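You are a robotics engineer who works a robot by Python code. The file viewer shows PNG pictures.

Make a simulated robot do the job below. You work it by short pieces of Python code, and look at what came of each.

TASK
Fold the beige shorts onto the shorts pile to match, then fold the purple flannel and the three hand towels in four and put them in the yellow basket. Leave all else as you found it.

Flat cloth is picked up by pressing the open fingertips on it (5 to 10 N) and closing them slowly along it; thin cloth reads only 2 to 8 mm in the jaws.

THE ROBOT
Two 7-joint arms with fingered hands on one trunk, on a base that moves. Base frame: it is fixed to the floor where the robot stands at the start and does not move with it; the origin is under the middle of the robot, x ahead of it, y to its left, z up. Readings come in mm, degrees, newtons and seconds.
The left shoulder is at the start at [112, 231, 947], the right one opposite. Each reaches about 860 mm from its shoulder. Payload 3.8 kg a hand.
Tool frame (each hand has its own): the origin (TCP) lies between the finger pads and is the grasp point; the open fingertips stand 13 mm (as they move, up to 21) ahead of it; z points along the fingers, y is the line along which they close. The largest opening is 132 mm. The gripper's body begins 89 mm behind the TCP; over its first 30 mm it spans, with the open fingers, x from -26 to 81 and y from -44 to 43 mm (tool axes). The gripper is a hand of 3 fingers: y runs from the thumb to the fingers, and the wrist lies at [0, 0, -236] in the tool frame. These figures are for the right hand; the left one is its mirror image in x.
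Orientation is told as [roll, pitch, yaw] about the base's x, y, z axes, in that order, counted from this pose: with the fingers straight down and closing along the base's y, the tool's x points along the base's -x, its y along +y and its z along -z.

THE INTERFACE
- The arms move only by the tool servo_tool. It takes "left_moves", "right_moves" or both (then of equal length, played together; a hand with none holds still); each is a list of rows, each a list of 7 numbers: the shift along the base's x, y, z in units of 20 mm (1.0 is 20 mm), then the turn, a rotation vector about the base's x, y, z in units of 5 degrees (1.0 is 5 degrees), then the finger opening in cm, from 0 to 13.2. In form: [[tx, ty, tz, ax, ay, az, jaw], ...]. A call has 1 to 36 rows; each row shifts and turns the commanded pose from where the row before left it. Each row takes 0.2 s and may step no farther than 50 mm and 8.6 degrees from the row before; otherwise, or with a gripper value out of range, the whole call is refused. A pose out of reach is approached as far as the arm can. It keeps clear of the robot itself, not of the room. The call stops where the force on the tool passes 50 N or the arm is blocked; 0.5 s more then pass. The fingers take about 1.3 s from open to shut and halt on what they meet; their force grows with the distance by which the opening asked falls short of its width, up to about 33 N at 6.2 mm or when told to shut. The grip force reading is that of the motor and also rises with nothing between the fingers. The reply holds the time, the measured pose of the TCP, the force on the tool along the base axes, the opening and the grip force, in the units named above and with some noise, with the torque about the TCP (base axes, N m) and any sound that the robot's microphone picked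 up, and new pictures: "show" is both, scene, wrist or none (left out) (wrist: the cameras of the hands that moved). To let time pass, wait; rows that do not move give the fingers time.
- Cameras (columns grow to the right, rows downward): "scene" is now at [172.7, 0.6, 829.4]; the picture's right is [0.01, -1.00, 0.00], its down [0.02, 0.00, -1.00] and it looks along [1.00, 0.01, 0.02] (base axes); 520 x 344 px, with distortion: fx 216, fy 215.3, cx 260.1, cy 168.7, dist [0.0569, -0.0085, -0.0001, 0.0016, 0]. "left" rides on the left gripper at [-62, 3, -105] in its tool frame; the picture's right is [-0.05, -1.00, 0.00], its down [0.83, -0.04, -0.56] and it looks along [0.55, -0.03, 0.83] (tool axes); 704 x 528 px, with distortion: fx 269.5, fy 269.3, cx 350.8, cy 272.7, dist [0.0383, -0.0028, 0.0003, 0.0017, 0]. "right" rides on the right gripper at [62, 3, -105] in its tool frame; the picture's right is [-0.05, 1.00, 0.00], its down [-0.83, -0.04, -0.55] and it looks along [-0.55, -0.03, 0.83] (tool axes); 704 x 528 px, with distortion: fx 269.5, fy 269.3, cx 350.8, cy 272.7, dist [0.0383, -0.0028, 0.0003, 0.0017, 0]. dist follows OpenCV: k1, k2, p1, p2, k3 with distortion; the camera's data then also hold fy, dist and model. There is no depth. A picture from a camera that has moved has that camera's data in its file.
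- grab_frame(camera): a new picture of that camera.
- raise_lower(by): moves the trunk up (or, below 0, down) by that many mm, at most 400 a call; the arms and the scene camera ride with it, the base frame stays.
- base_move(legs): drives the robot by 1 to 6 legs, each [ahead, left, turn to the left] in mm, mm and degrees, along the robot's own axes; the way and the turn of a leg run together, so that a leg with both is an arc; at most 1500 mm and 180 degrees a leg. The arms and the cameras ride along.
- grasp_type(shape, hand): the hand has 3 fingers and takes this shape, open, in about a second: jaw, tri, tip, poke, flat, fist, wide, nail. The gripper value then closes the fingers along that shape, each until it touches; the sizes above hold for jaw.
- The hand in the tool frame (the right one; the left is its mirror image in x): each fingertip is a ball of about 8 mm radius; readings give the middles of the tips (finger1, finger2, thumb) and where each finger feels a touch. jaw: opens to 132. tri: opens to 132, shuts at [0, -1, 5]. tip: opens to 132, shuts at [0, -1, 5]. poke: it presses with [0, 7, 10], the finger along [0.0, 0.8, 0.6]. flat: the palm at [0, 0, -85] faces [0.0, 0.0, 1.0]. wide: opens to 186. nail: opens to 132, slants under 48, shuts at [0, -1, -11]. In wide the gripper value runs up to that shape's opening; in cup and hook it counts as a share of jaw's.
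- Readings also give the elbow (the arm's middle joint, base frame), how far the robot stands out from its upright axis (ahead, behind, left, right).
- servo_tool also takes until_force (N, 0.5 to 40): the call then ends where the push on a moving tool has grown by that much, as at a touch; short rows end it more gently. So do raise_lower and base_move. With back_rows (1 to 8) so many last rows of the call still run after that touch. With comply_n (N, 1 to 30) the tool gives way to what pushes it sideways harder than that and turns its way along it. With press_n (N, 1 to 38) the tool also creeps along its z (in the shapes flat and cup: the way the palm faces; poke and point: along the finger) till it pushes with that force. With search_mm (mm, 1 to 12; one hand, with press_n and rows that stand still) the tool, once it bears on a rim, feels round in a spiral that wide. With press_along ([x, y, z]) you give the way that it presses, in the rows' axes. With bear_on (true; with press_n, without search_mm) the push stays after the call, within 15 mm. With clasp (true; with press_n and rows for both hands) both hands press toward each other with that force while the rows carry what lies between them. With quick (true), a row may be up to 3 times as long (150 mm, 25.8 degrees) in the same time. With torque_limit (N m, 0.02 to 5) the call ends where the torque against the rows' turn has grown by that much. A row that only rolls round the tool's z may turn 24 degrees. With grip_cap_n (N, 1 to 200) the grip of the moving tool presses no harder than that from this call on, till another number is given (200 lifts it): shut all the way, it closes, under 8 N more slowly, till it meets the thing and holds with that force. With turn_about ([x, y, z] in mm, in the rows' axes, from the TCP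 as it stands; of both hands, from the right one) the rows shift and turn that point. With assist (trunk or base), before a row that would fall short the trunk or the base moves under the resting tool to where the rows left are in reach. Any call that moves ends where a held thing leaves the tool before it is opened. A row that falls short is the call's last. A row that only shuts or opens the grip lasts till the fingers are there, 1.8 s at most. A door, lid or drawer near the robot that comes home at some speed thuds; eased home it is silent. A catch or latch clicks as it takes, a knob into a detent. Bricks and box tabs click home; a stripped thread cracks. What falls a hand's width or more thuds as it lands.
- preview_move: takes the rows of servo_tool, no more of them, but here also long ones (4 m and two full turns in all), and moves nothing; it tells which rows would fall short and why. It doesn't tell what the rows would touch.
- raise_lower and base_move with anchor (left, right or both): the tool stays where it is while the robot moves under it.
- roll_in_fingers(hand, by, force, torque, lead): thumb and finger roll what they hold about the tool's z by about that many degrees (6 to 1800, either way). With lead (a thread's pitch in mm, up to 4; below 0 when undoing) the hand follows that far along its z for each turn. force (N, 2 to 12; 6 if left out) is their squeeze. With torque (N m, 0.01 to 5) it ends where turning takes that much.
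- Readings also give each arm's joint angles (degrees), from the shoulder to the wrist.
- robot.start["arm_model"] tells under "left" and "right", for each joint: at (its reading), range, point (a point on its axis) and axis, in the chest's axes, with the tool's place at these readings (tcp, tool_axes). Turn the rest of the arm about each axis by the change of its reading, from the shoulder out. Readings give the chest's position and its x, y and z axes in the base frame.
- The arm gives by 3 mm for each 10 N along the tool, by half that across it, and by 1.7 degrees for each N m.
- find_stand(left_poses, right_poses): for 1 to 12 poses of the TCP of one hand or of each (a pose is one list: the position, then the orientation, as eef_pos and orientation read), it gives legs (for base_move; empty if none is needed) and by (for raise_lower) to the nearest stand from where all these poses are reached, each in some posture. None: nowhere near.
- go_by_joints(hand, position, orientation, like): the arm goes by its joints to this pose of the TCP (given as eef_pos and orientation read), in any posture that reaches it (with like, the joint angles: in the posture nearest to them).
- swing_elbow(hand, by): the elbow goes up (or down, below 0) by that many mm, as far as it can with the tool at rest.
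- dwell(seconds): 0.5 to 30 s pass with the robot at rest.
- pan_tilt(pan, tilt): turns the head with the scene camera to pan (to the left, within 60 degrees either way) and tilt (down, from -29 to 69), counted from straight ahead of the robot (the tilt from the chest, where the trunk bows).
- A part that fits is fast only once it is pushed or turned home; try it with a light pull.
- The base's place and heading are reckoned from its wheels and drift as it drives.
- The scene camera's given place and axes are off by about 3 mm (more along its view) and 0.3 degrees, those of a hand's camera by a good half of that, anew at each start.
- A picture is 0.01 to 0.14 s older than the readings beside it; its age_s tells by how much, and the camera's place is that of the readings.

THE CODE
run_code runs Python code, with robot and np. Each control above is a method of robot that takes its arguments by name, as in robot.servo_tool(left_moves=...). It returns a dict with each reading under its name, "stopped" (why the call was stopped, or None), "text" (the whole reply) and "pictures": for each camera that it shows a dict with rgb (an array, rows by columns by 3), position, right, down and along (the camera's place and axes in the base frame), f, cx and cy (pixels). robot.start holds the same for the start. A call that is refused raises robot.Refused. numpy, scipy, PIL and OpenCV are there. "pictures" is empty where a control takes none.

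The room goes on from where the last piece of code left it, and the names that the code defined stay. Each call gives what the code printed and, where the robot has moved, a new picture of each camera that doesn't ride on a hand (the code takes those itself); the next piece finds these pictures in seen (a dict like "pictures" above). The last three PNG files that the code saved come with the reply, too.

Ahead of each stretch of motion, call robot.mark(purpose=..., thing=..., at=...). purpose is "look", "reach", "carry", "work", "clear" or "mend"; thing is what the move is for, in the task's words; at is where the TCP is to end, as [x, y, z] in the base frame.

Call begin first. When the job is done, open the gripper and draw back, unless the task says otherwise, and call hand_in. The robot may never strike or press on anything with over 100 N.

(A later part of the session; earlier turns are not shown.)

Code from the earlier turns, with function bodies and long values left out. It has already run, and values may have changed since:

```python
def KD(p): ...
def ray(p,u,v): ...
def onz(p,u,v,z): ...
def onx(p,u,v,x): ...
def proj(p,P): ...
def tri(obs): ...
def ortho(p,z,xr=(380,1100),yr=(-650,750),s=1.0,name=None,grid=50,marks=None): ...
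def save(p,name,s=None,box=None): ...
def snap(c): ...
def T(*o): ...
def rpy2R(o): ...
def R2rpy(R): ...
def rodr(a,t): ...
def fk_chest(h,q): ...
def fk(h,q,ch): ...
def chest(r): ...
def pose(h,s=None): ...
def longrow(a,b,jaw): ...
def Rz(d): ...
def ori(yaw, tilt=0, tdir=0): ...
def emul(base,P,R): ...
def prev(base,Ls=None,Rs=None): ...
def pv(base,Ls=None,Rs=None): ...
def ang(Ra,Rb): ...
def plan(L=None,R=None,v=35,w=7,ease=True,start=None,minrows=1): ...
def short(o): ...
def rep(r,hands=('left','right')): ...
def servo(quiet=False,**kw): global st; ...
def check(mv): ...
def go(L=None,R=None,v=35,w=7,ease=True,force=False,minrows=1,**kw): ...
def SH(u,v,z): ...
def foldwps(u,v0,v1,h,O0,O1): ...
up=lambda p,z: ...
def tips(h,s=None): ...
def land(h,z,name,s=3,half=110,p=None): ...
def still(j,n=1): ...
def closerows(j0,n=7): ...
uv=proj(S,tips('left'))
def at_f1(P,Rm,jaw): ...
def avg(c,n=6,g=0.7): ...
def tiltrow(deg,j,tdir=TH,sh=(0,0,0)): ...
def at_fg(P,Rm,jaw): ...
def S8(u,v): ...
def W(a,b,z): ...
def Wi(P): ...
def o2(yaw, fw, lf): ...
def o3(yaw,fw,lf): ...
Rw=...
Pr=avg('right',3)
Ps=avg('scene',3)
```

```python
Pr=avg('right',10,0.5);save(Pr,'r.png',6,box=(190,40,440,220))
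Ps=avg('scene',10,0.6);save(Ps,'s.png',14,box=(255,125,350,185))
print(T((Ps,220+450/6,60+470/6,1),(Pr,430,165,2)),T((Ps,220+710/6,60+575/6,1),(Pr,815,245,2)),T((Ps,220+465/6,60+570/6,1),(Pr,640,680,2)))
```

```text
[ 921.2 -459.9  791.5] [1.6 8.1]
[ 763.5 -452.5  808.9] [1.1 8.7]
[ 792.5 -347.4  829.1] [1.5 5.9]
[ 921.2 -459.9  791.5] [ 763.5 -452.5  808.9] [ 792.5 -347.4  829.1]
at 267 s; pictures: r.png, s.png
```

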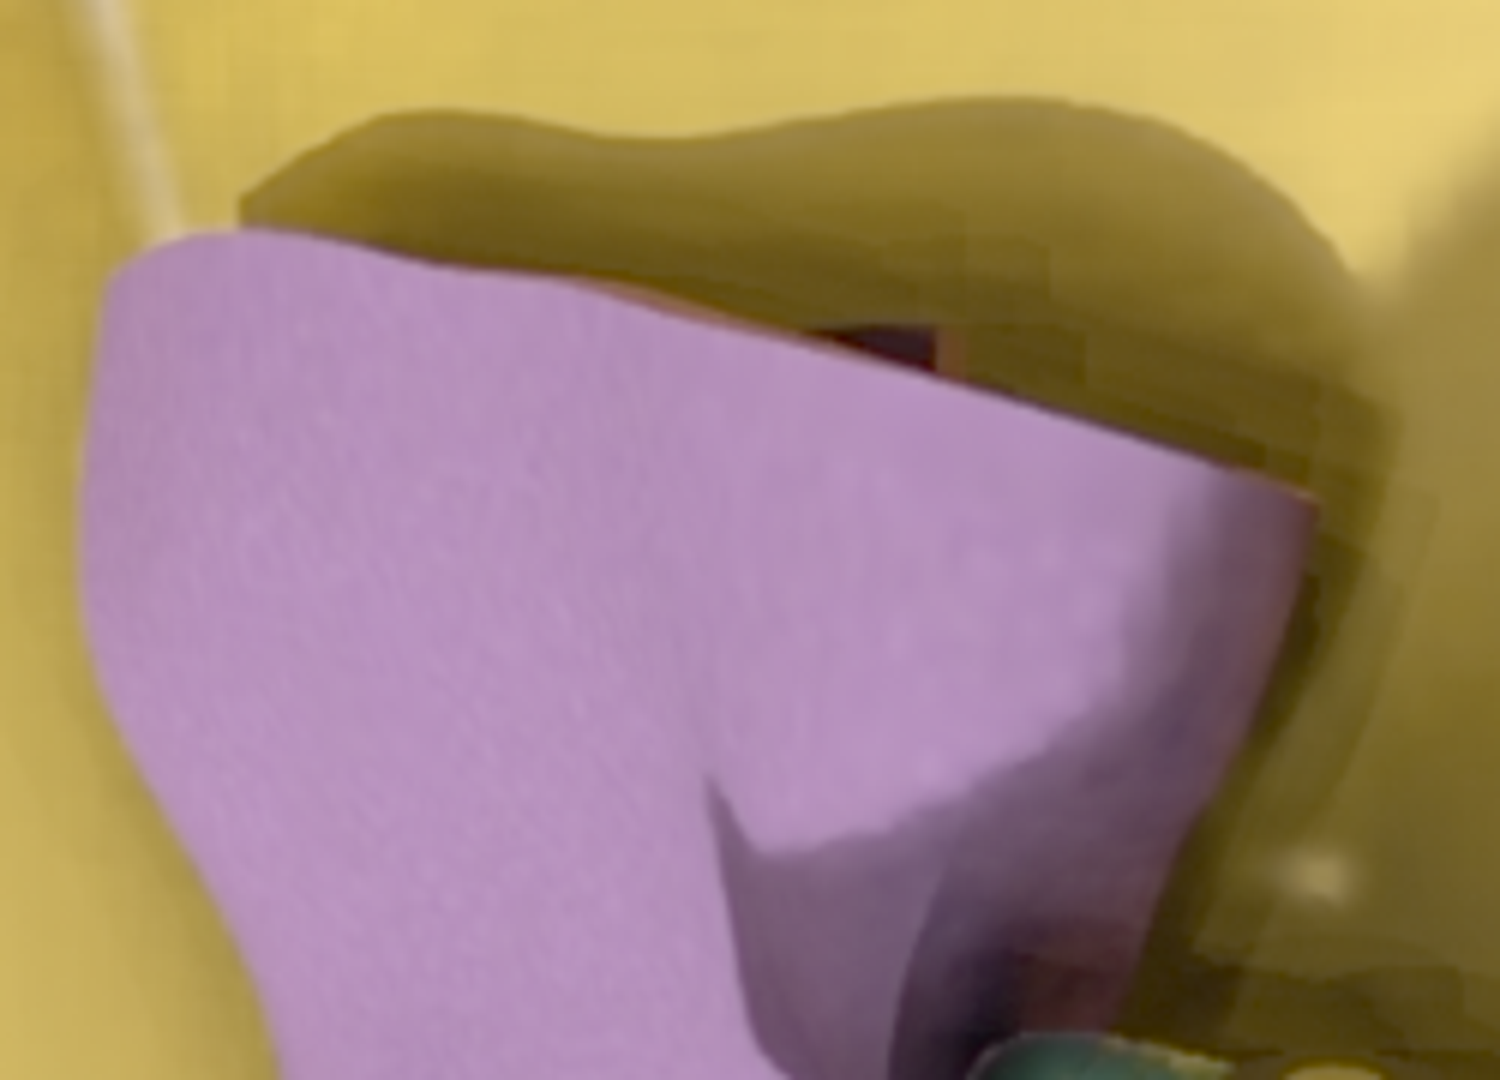

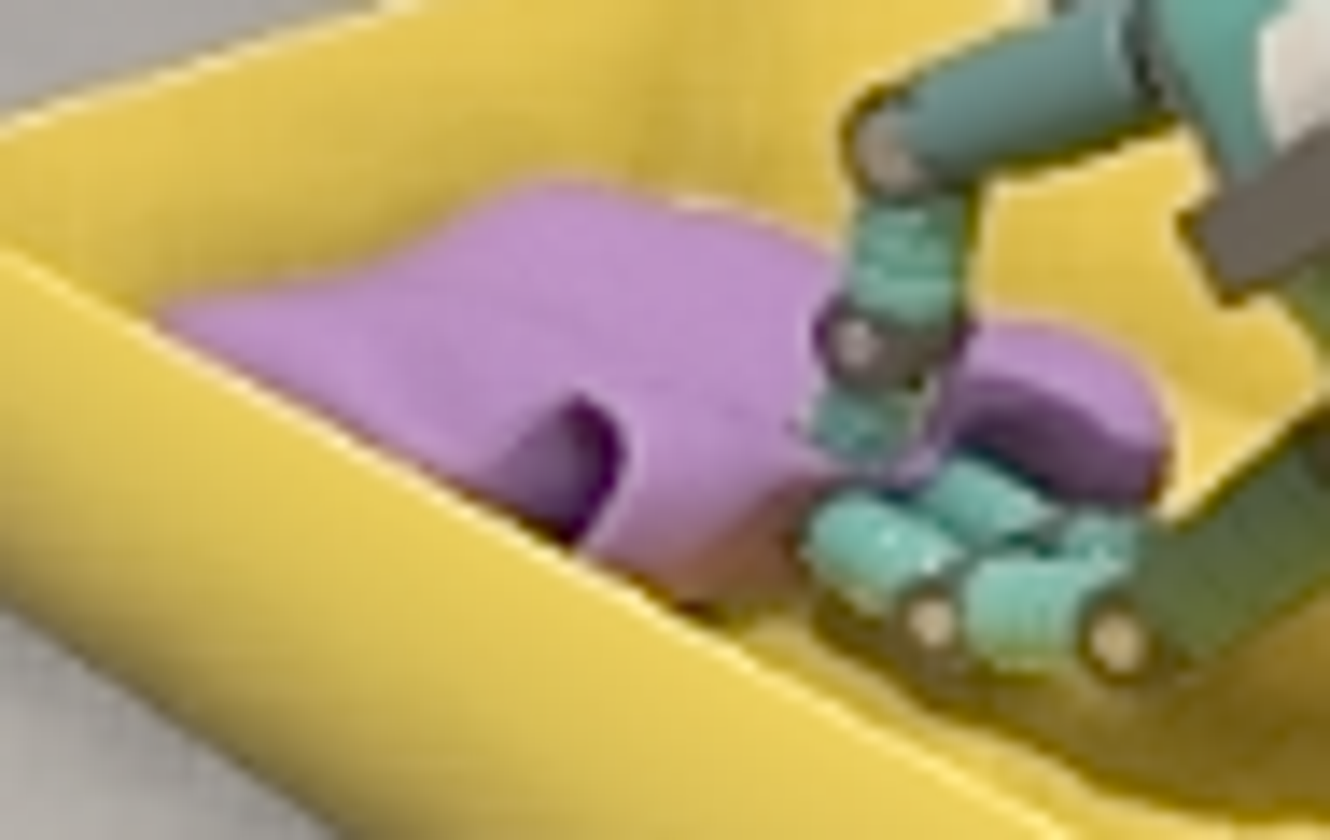

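```python
robot.mark(purpose='mend',thing='purple flannel',at=W(812,-449,908).tolist())
Rw=[(W(775,-449,880),o2(90,35,0),0),(W(810,-449,975),o2(90,30,0),0),(W(880,-449,1008),o2(90,32,0),0),(W(932,-449,990),o2(90,34,0),0),(W(915,-449,955),o2(90,34,0),0),(W(860,-449,938),o2(90,36,0),0),(W(812,-449,908),o2(90,38,0),0)]
go(R=Rw,v=25,w=6)
Pr=avg('right',3);Ps=avg('scene',3)
save(Ps,'s.png',6,box=(200,40,460,220));save(Pr,'r.png',2)
```

```text
t 271.5 stopped: None
  right [839.4, -394.7, 906.3] [-37.8, 0.2, 94.0] F [0.3, -0.3, -0.1] open 5.2 grip 14.0 q [35, 92, -43, 114, 56, -43, -131]
  > right joints allow a turn about the tool's z of: [360.0, -40.0]
at 272 s; pictures: scene, s.png, r.png
```

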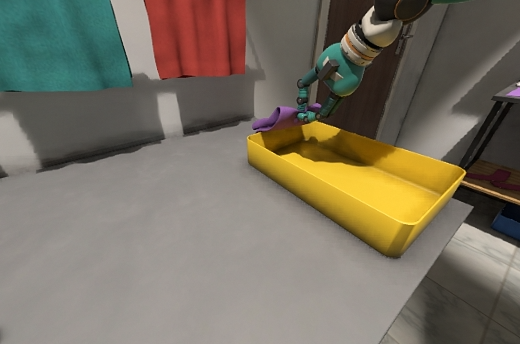

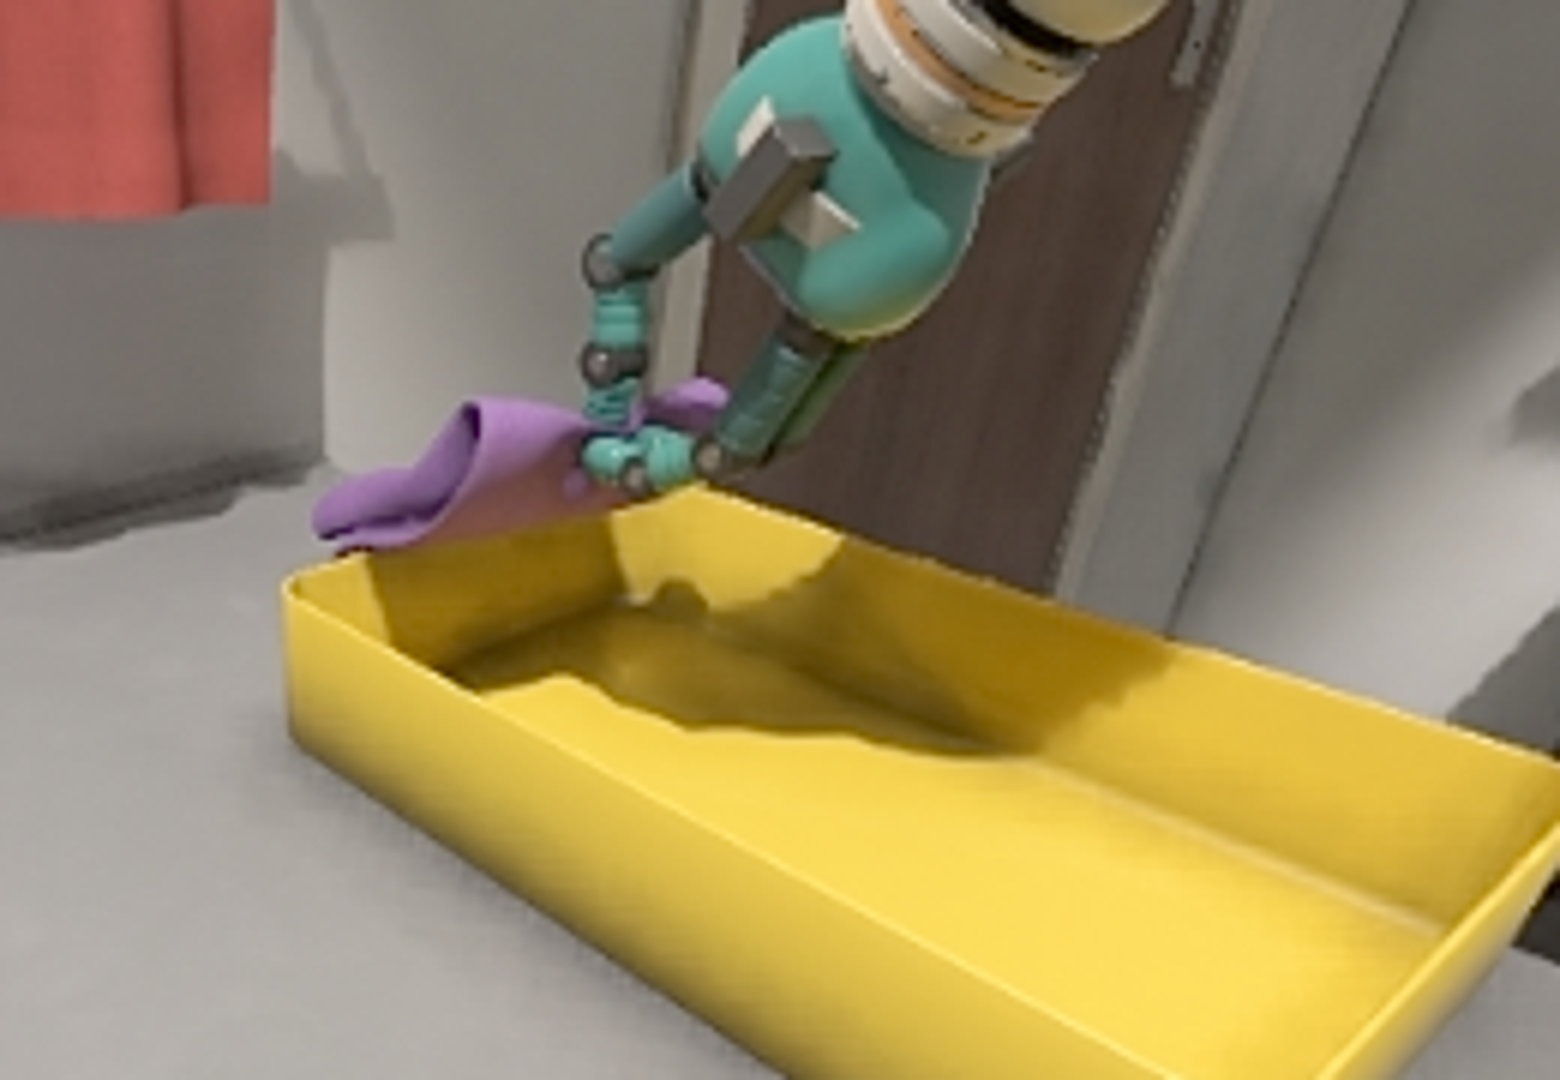

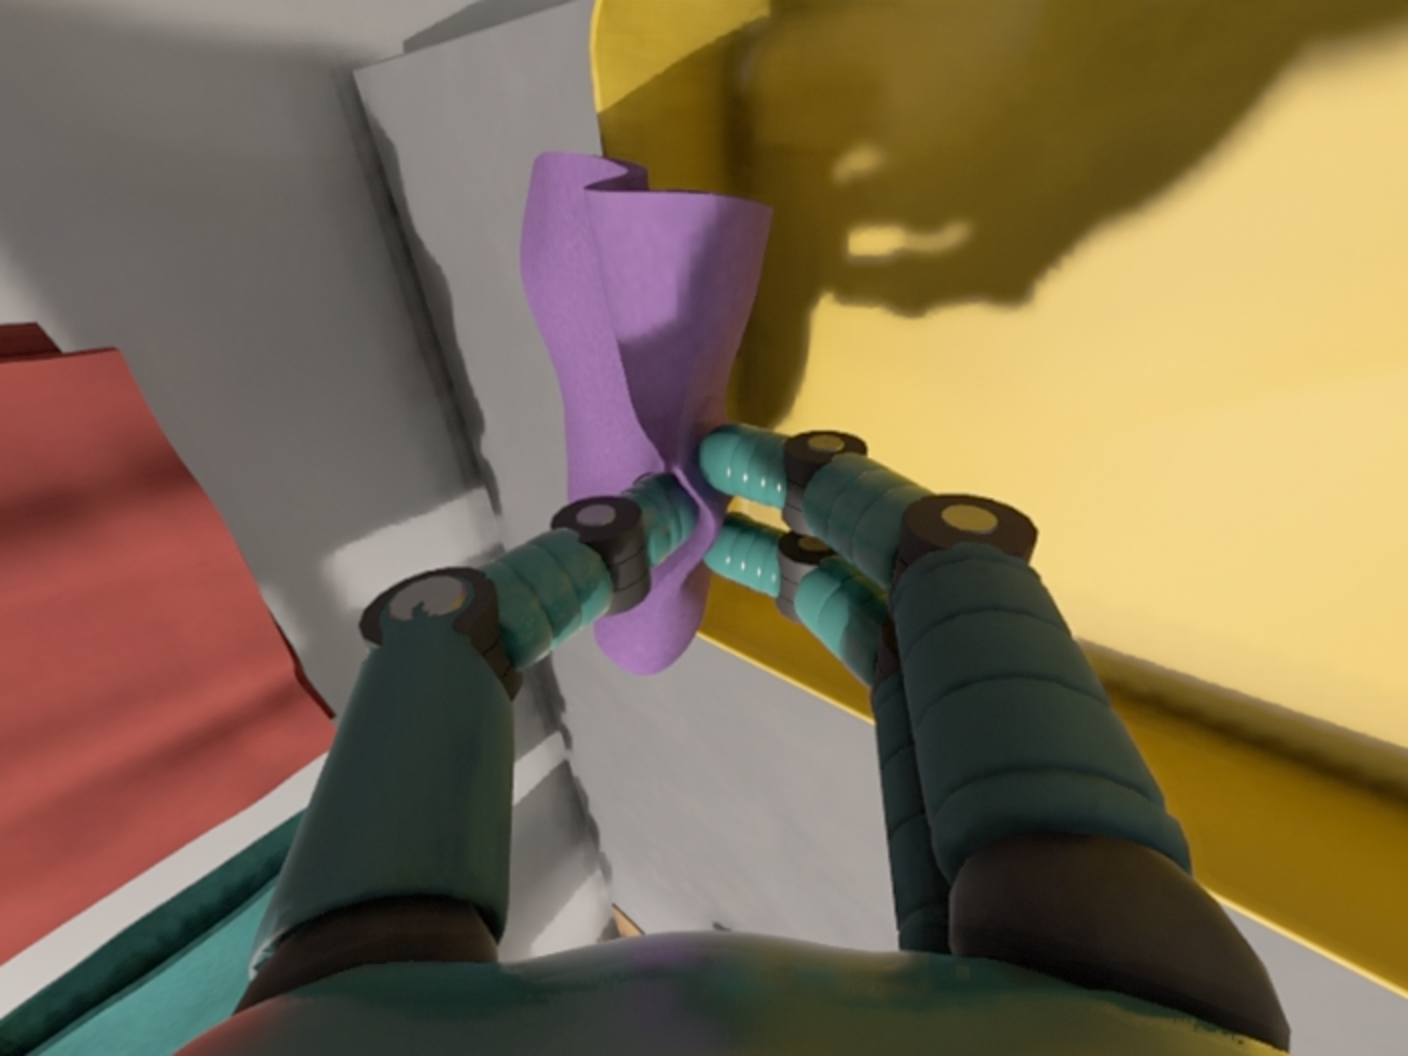

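```python
robot.mark(purpose='carry',thing='purple flannel',at=W(745,-449,812).tolist())
go(R=[(W(785,-449,872),o2(90,40,0),0),(W(762,-449,836),o2(90,42,0),0),(W(745,-449,812),o2(90,42,0),0)],v=15,w=6)
Pr=avg('right',3);Ps=avg('scene',3)
save(Ps,'s.png',6,box=(200,40,460,220));save(Pr,'r.png',2)
```

```text
t 273.9 stopped: None
  right [774.0, -400.8, 813.7] [-42.1, -0.2, 93.5] F [0.0, 0.6, 0.6] open 5.3 grip 14.4 q [13, 88, -40, 118, 21, -34, -107]
  > right joints allow a turn about the tool's z of: [360.0, -130.0]
at 274 s; pictures: scene, s.png, r.png
```

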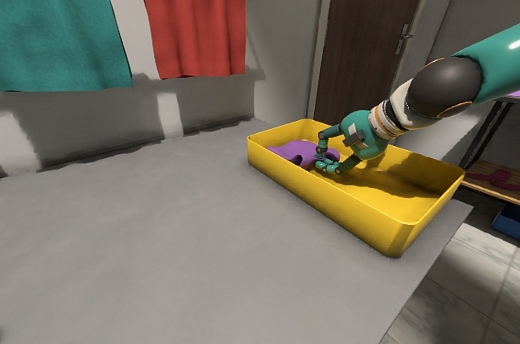

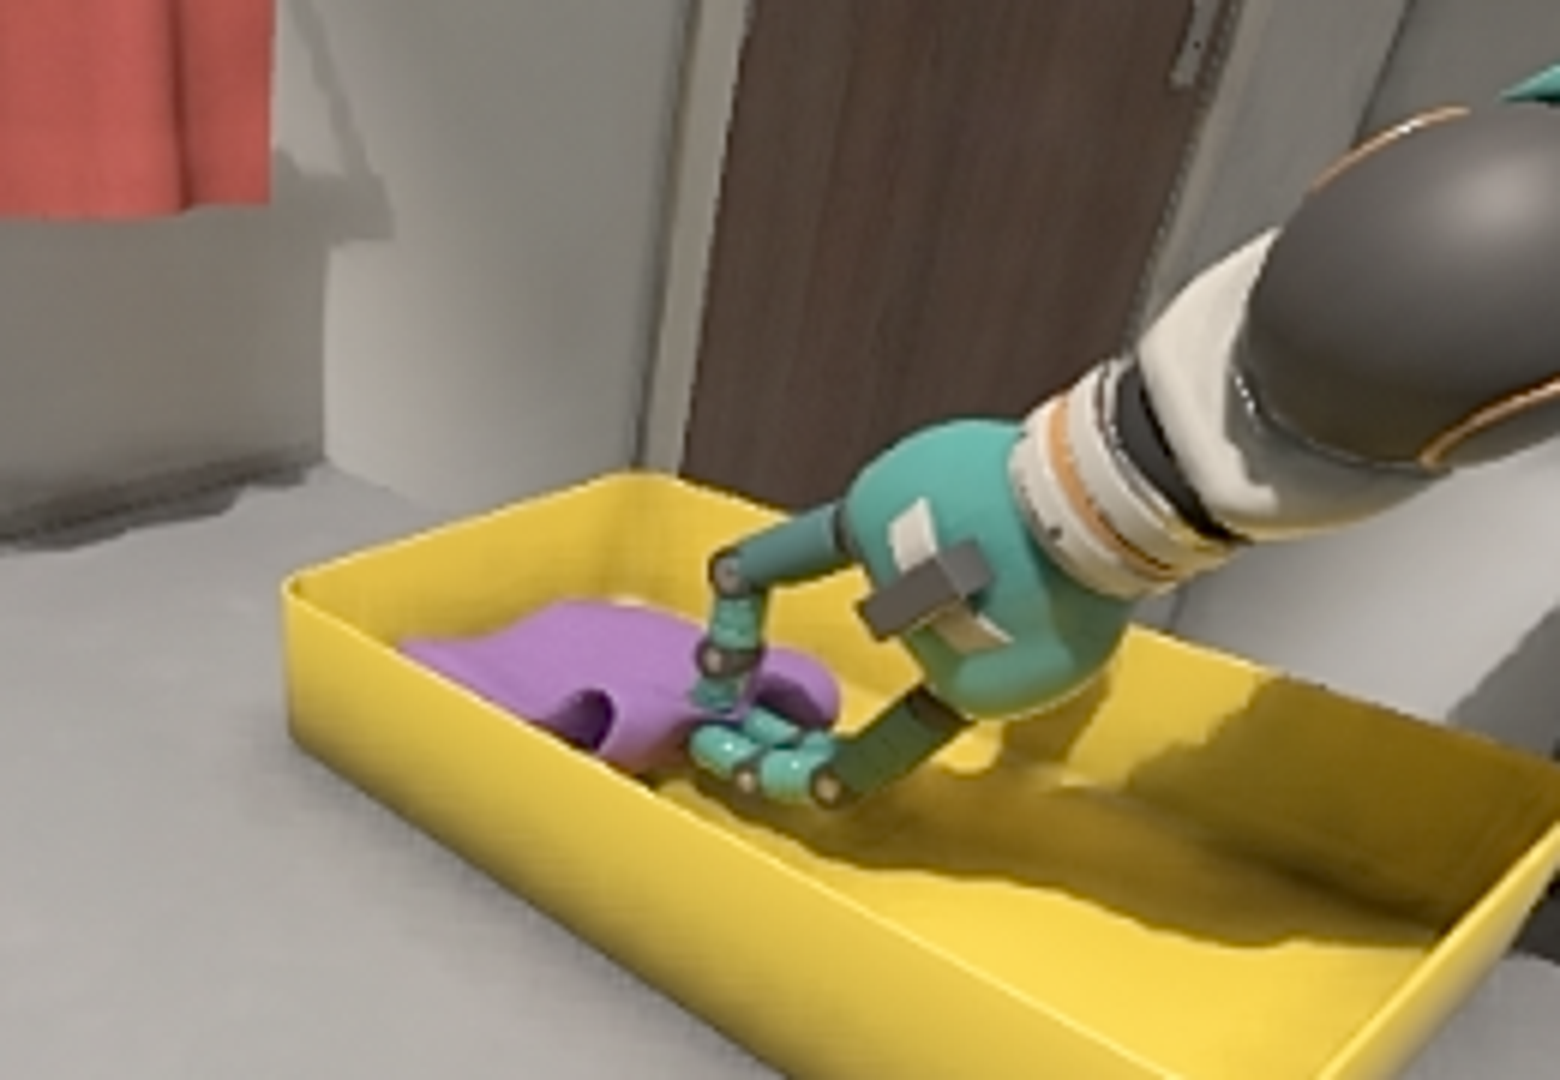

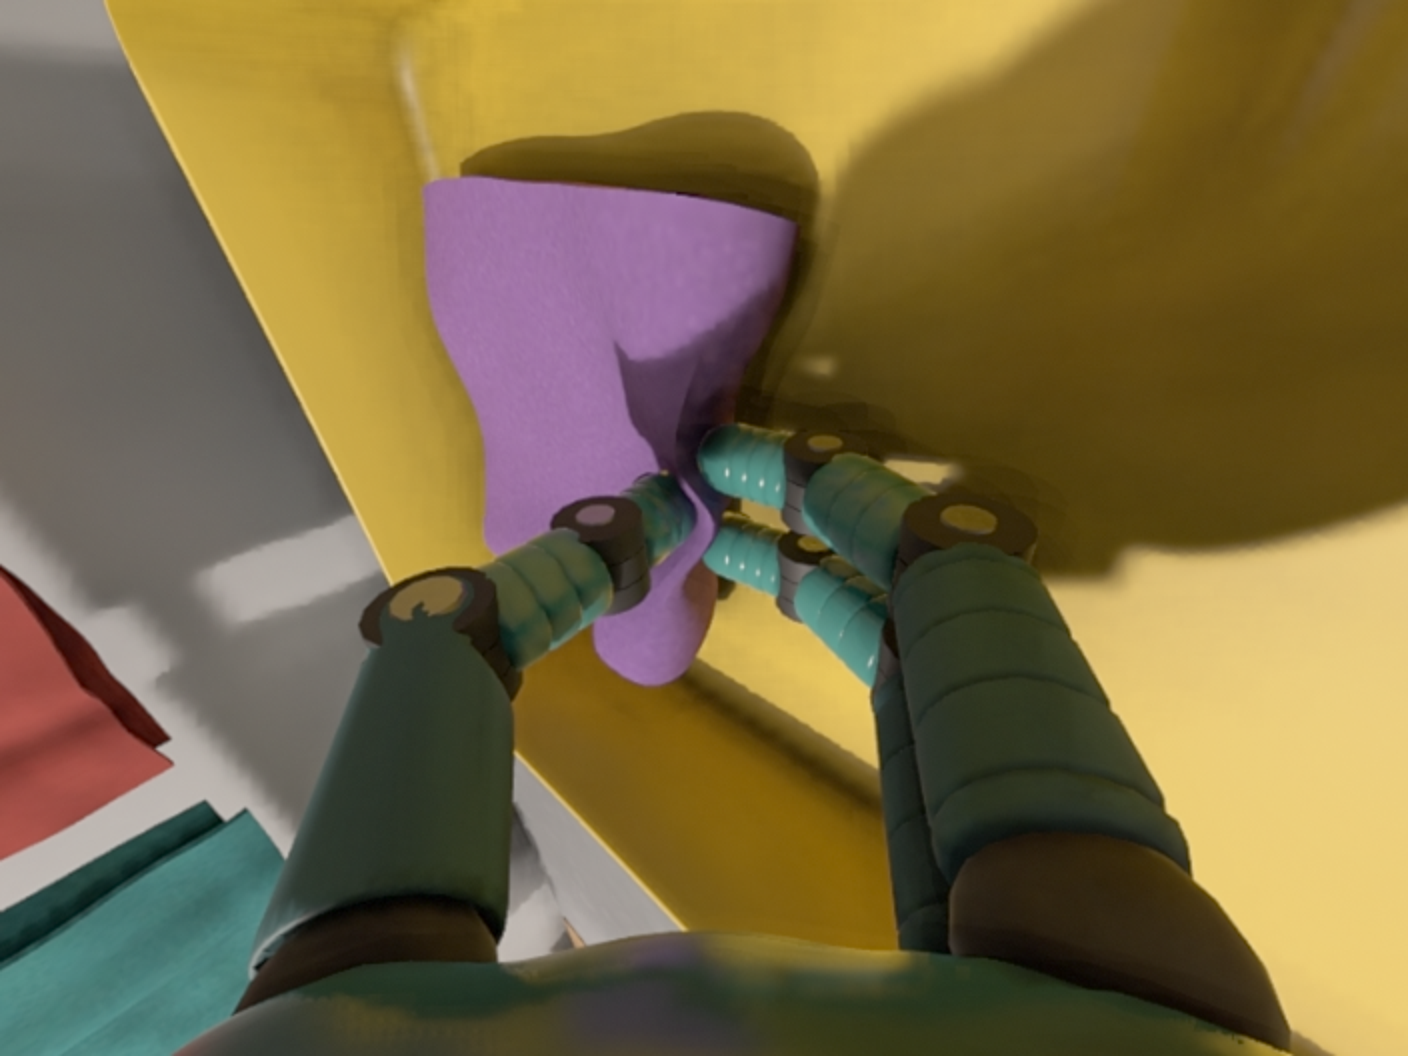

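```python
robot.mark(purpose='clear',thing='purple flannel',at=W(740,-440,900).tolist())
go(R=[(W(744,-449,816),None,2.5),(W(728,-449,824),None,4.5),(W(715,-447,855),o2(85,38,0),5),(W(740,-440,905),o2(70,28,0),5)],v=20,minrows=10)
Pr=avg('right',4,0.6);Ps=avg('scene',6,0.6)
save(Ps,'s.png',14,box=(255,125,350,185));save(Pr,'r.png',2)
ortho(Pr,795,xr=(730,930),yr=(-510,-290),s=5,name='o.png',grid=20)
```

```text
t 276.5 stopped: None
  right [766.5, -389.3, 903.1] [-26.6, -9.0, 76.2] F [-0.2, 0.3, -1.0] open 49.9 grip 0.0 q [26, 100, -35, 123, 66, -48, -112]
  > right joints allow a turn about the tool's z of: [340.0, -60.0]
at 277 s; pictures: scene, s.png, r.png, o.png
```

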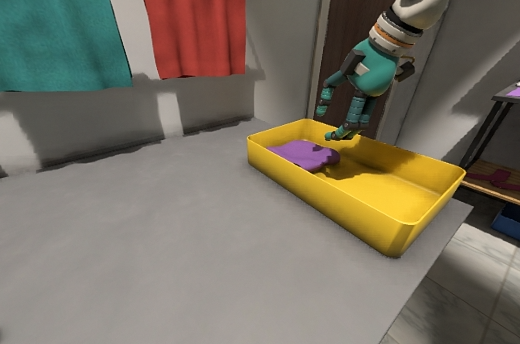

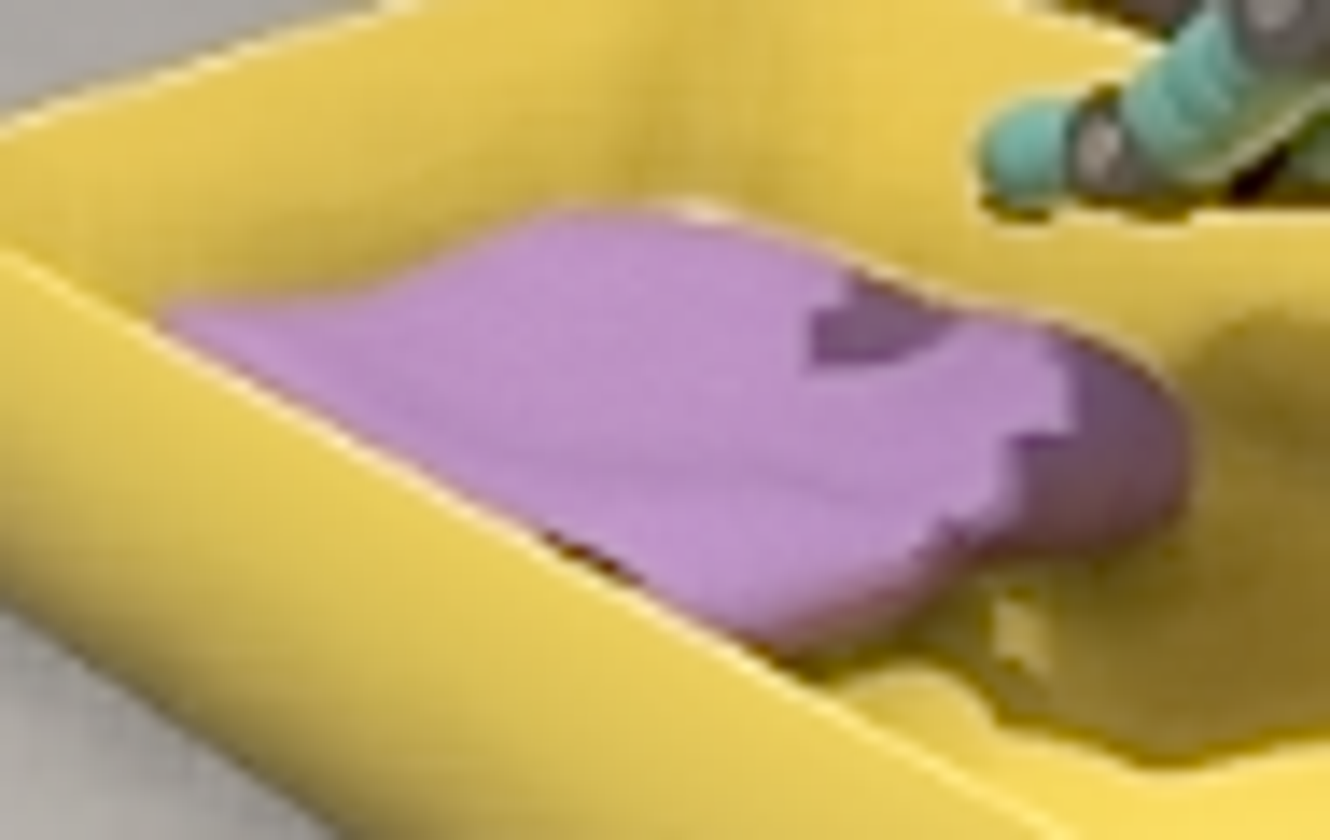

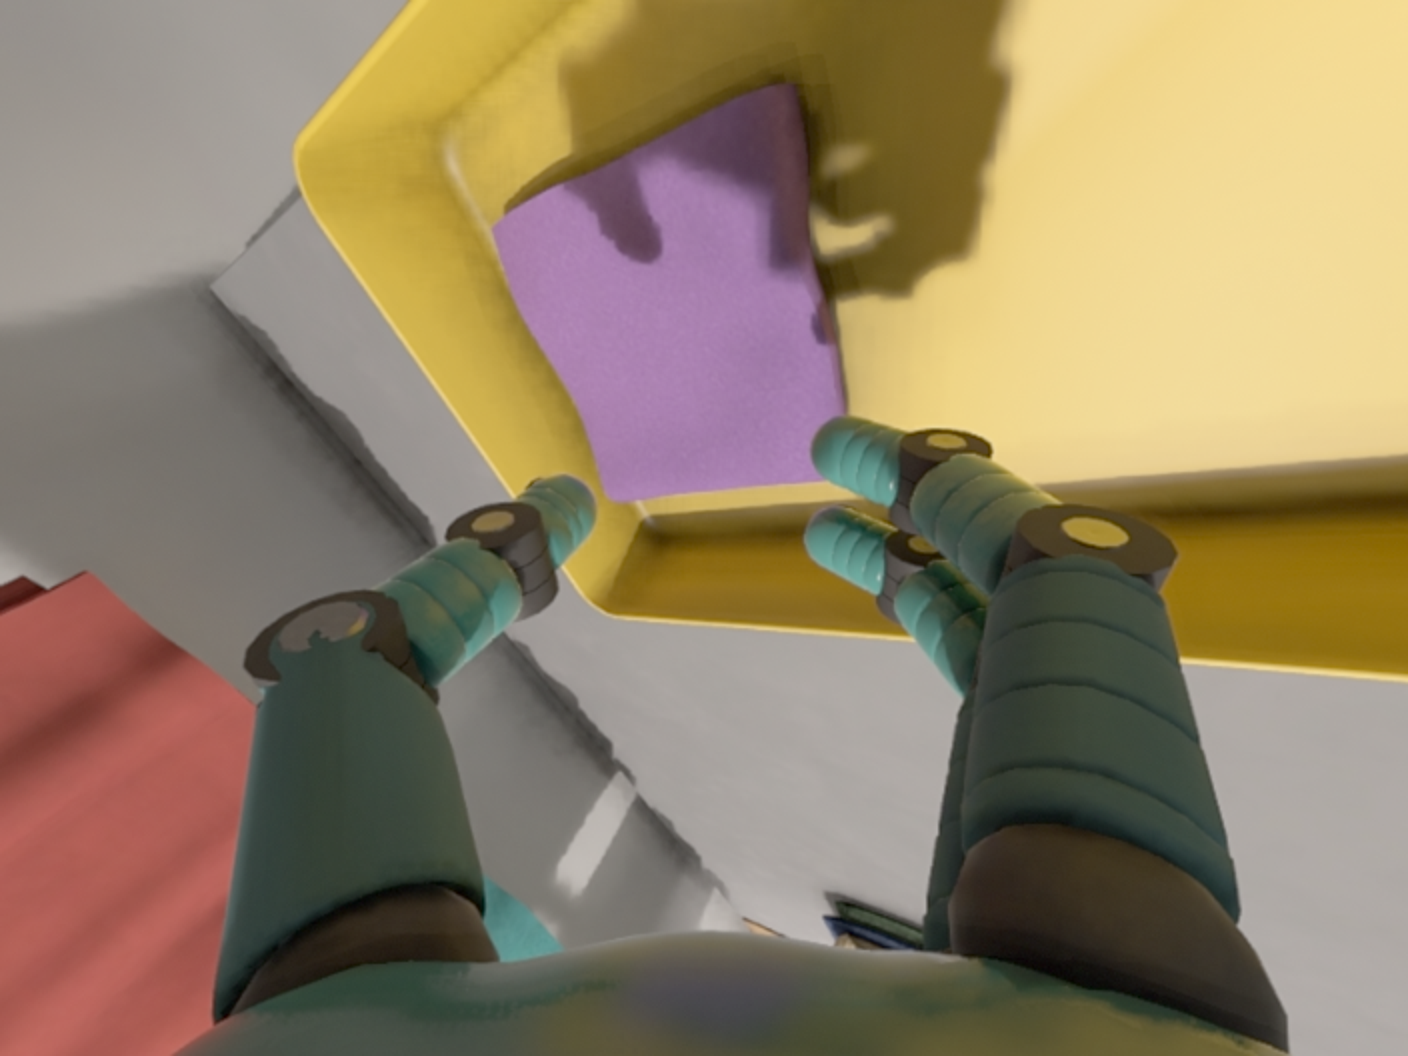

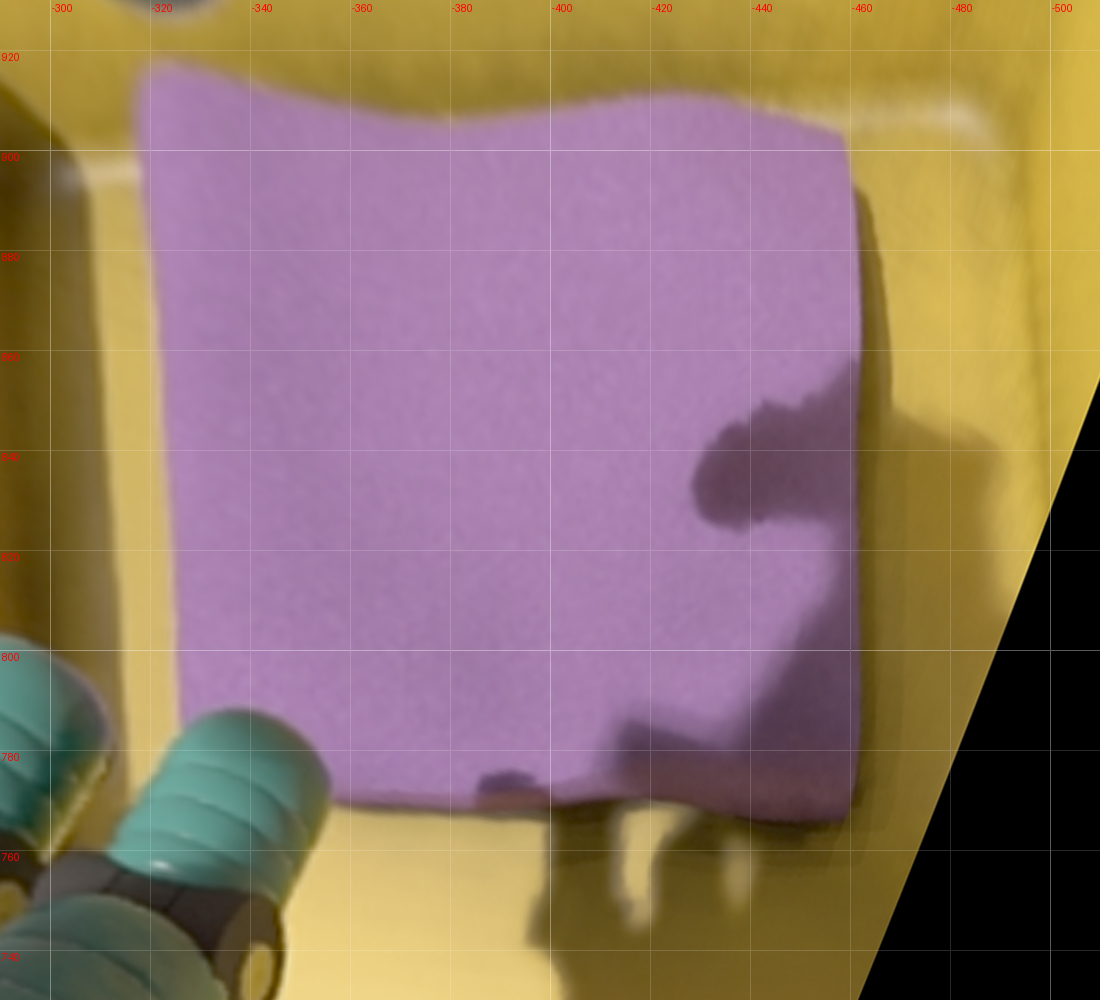

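```python
def purple(p):
    a=p['rgb'].astype(float);return ((a[...,2]-a[...,1])/(a.sum(2)+1)).astype(np.float32)
Pr=avg('right',8,1.0);Ps=avg('scene',12,1.0)
Mr=purple(Pr);Ms=purple(Ps)
from scipy.ndimage import map_coordinates
def samp(p,M,P):
    uv=proj(p,P);return map_coordinates(M,[uv[:,1],uv[:,0]],order=1)
# far edge seen by right camera -> for each, find height where it meets the scene silhouette
for (u,v) in [(497,230),(510,268),(530,320),(555,372),(580,425),(597,470),(610,497)]:
    zs=np.arange(785,835,1.);P=np.array([onz(Pr,u/2,v/2,z) for z in zs]);m=samp(Ps,Ms,P)
    print(u,v,P[15].round(),''.join('#' if x>0 else '.' for x in m))
print(Pr['position'],tips('right'))
save(Pr,'r.png',6,box=(220,20,440,200))
```

```text
497 230 [ 895. -457.  800.] ##################................................
510 268 [ 898. -443.  800.] ######################............................
530 320 [ 902. -422.  800.] ###########################.......................
555 372 [ 903. -397.  800.] ##############....................................
580 425 [ 904. -369.  800.] ....###############...............................
597 470 [ 908. -342.  800.] ....................######........................
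610 497 [ 909. -324.  800.] ..................................................
[ 699.5 -452.7  988.7] [[ 737.2 -391.9  882.4]
 [ 743.6 -368.4  885.6]
 [ 797.  -399.   914.8]]
at 277 s; pictures: r.png
```

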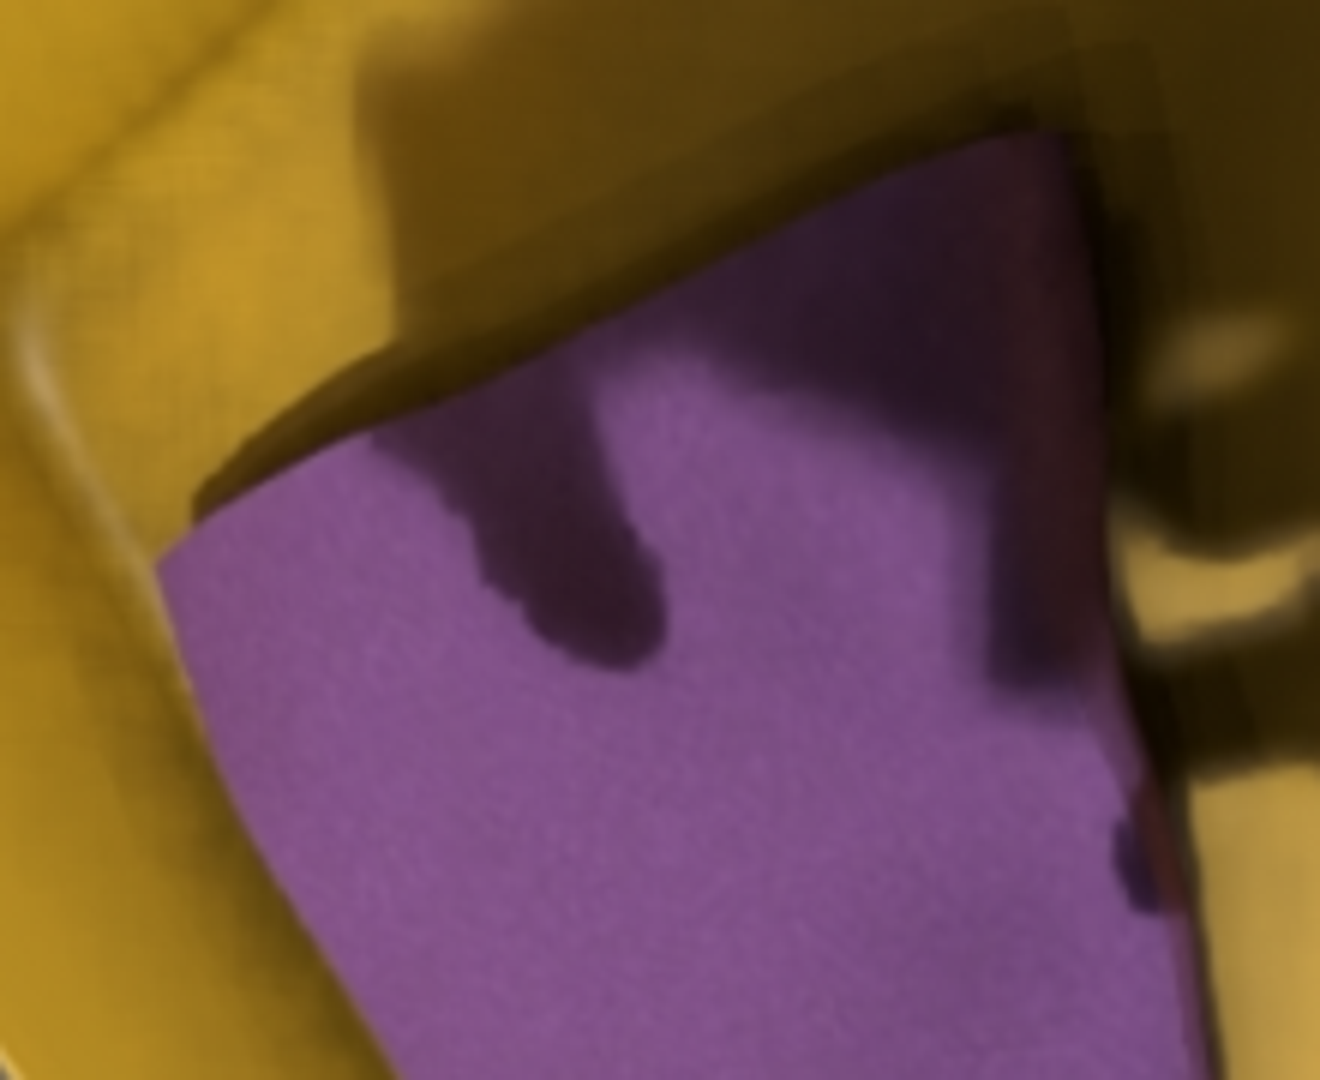

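```python
Rm=o2(90,25,28);cam=np.array([790,-548,950.]);P=cam-Rm@np.array([62,3,-105]);print(P)
robot.mark(purpose='look',thing='purple flannel',at=P.tolist())
go(R=[(P,Rm,6)])
Pr=avg('right',8,0.55);save(Pr,'r.png',2)
uv=proj(Pr,np.array([[835,-455,795.]]))[0].astype(int);save(Pr,'o.png',6,box=(uv[0]-125,uv[1]-80,uv[0]+125,uv[1]+80))
```

```text
[ 822.3 -443.4  896.1]
PREVIEW: right hand would fall short: row 6, 7 (row 6: joint 7 at its end (1 is at the shoulder); short by 12.0 mm and 5.0 degrees; another posture of the arm reaches the last pose; with assist the robot looks for a place from which the rows are in reach)
Traceback (most recent call last):
  File "code95", line 3, in <module>
    go(R=[(P,Rm,6)])
    ~~^^^^^^^^^^^^^^
  File "code9", line 68, in go
    if not force: raise RuntimeError('not in reach')
                  ^^^^^^^^^^^^^^^^^^^^^^^^^^^^^^^^^^
RuntimeError: not in reach
at 277 s; pictures: scene
```

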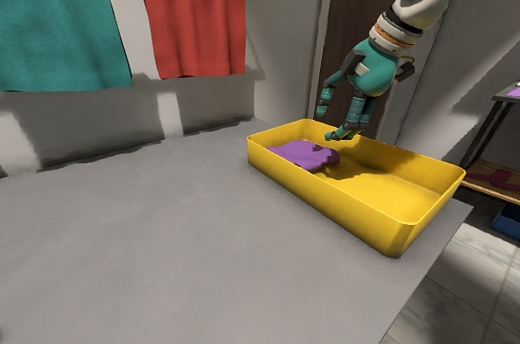

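```python
Rm=o2(62,22,26);cam=np.array([790,-548,950.]);P=cam-Rm@np.array([62,3,-105]);print(P)
robot.mark(purpose='look',thing='purple flannel',at=P.tolist())
go(R=[(P,Rm,6)])
Pr=avg('right',8,0.55);save(Pr,'r.png',2)
uv=proj(Pr,np.array([[835,-455,795.]]))[0].astype(int);save(Pr,'o.png',6,box=(uv[0]-125,uv[1]-80,uv[0]+125,uv[1]+80))
```

```text
[ 847.  -453.9  897.3]
t 278.4 stopped: None
  right [847.7, -454.7, 899.0] [-7.8, -33.4, 67.8] F [0.2, -0.4, -0.1] open 59.9 grip 0.1 q [35, 82, -31, 73, 116, -63, -164]
  > right joints allow a turn about the tool's z of: [350.0, -10.0]
at 278 s; pictures: scene, r.png, o.png
```

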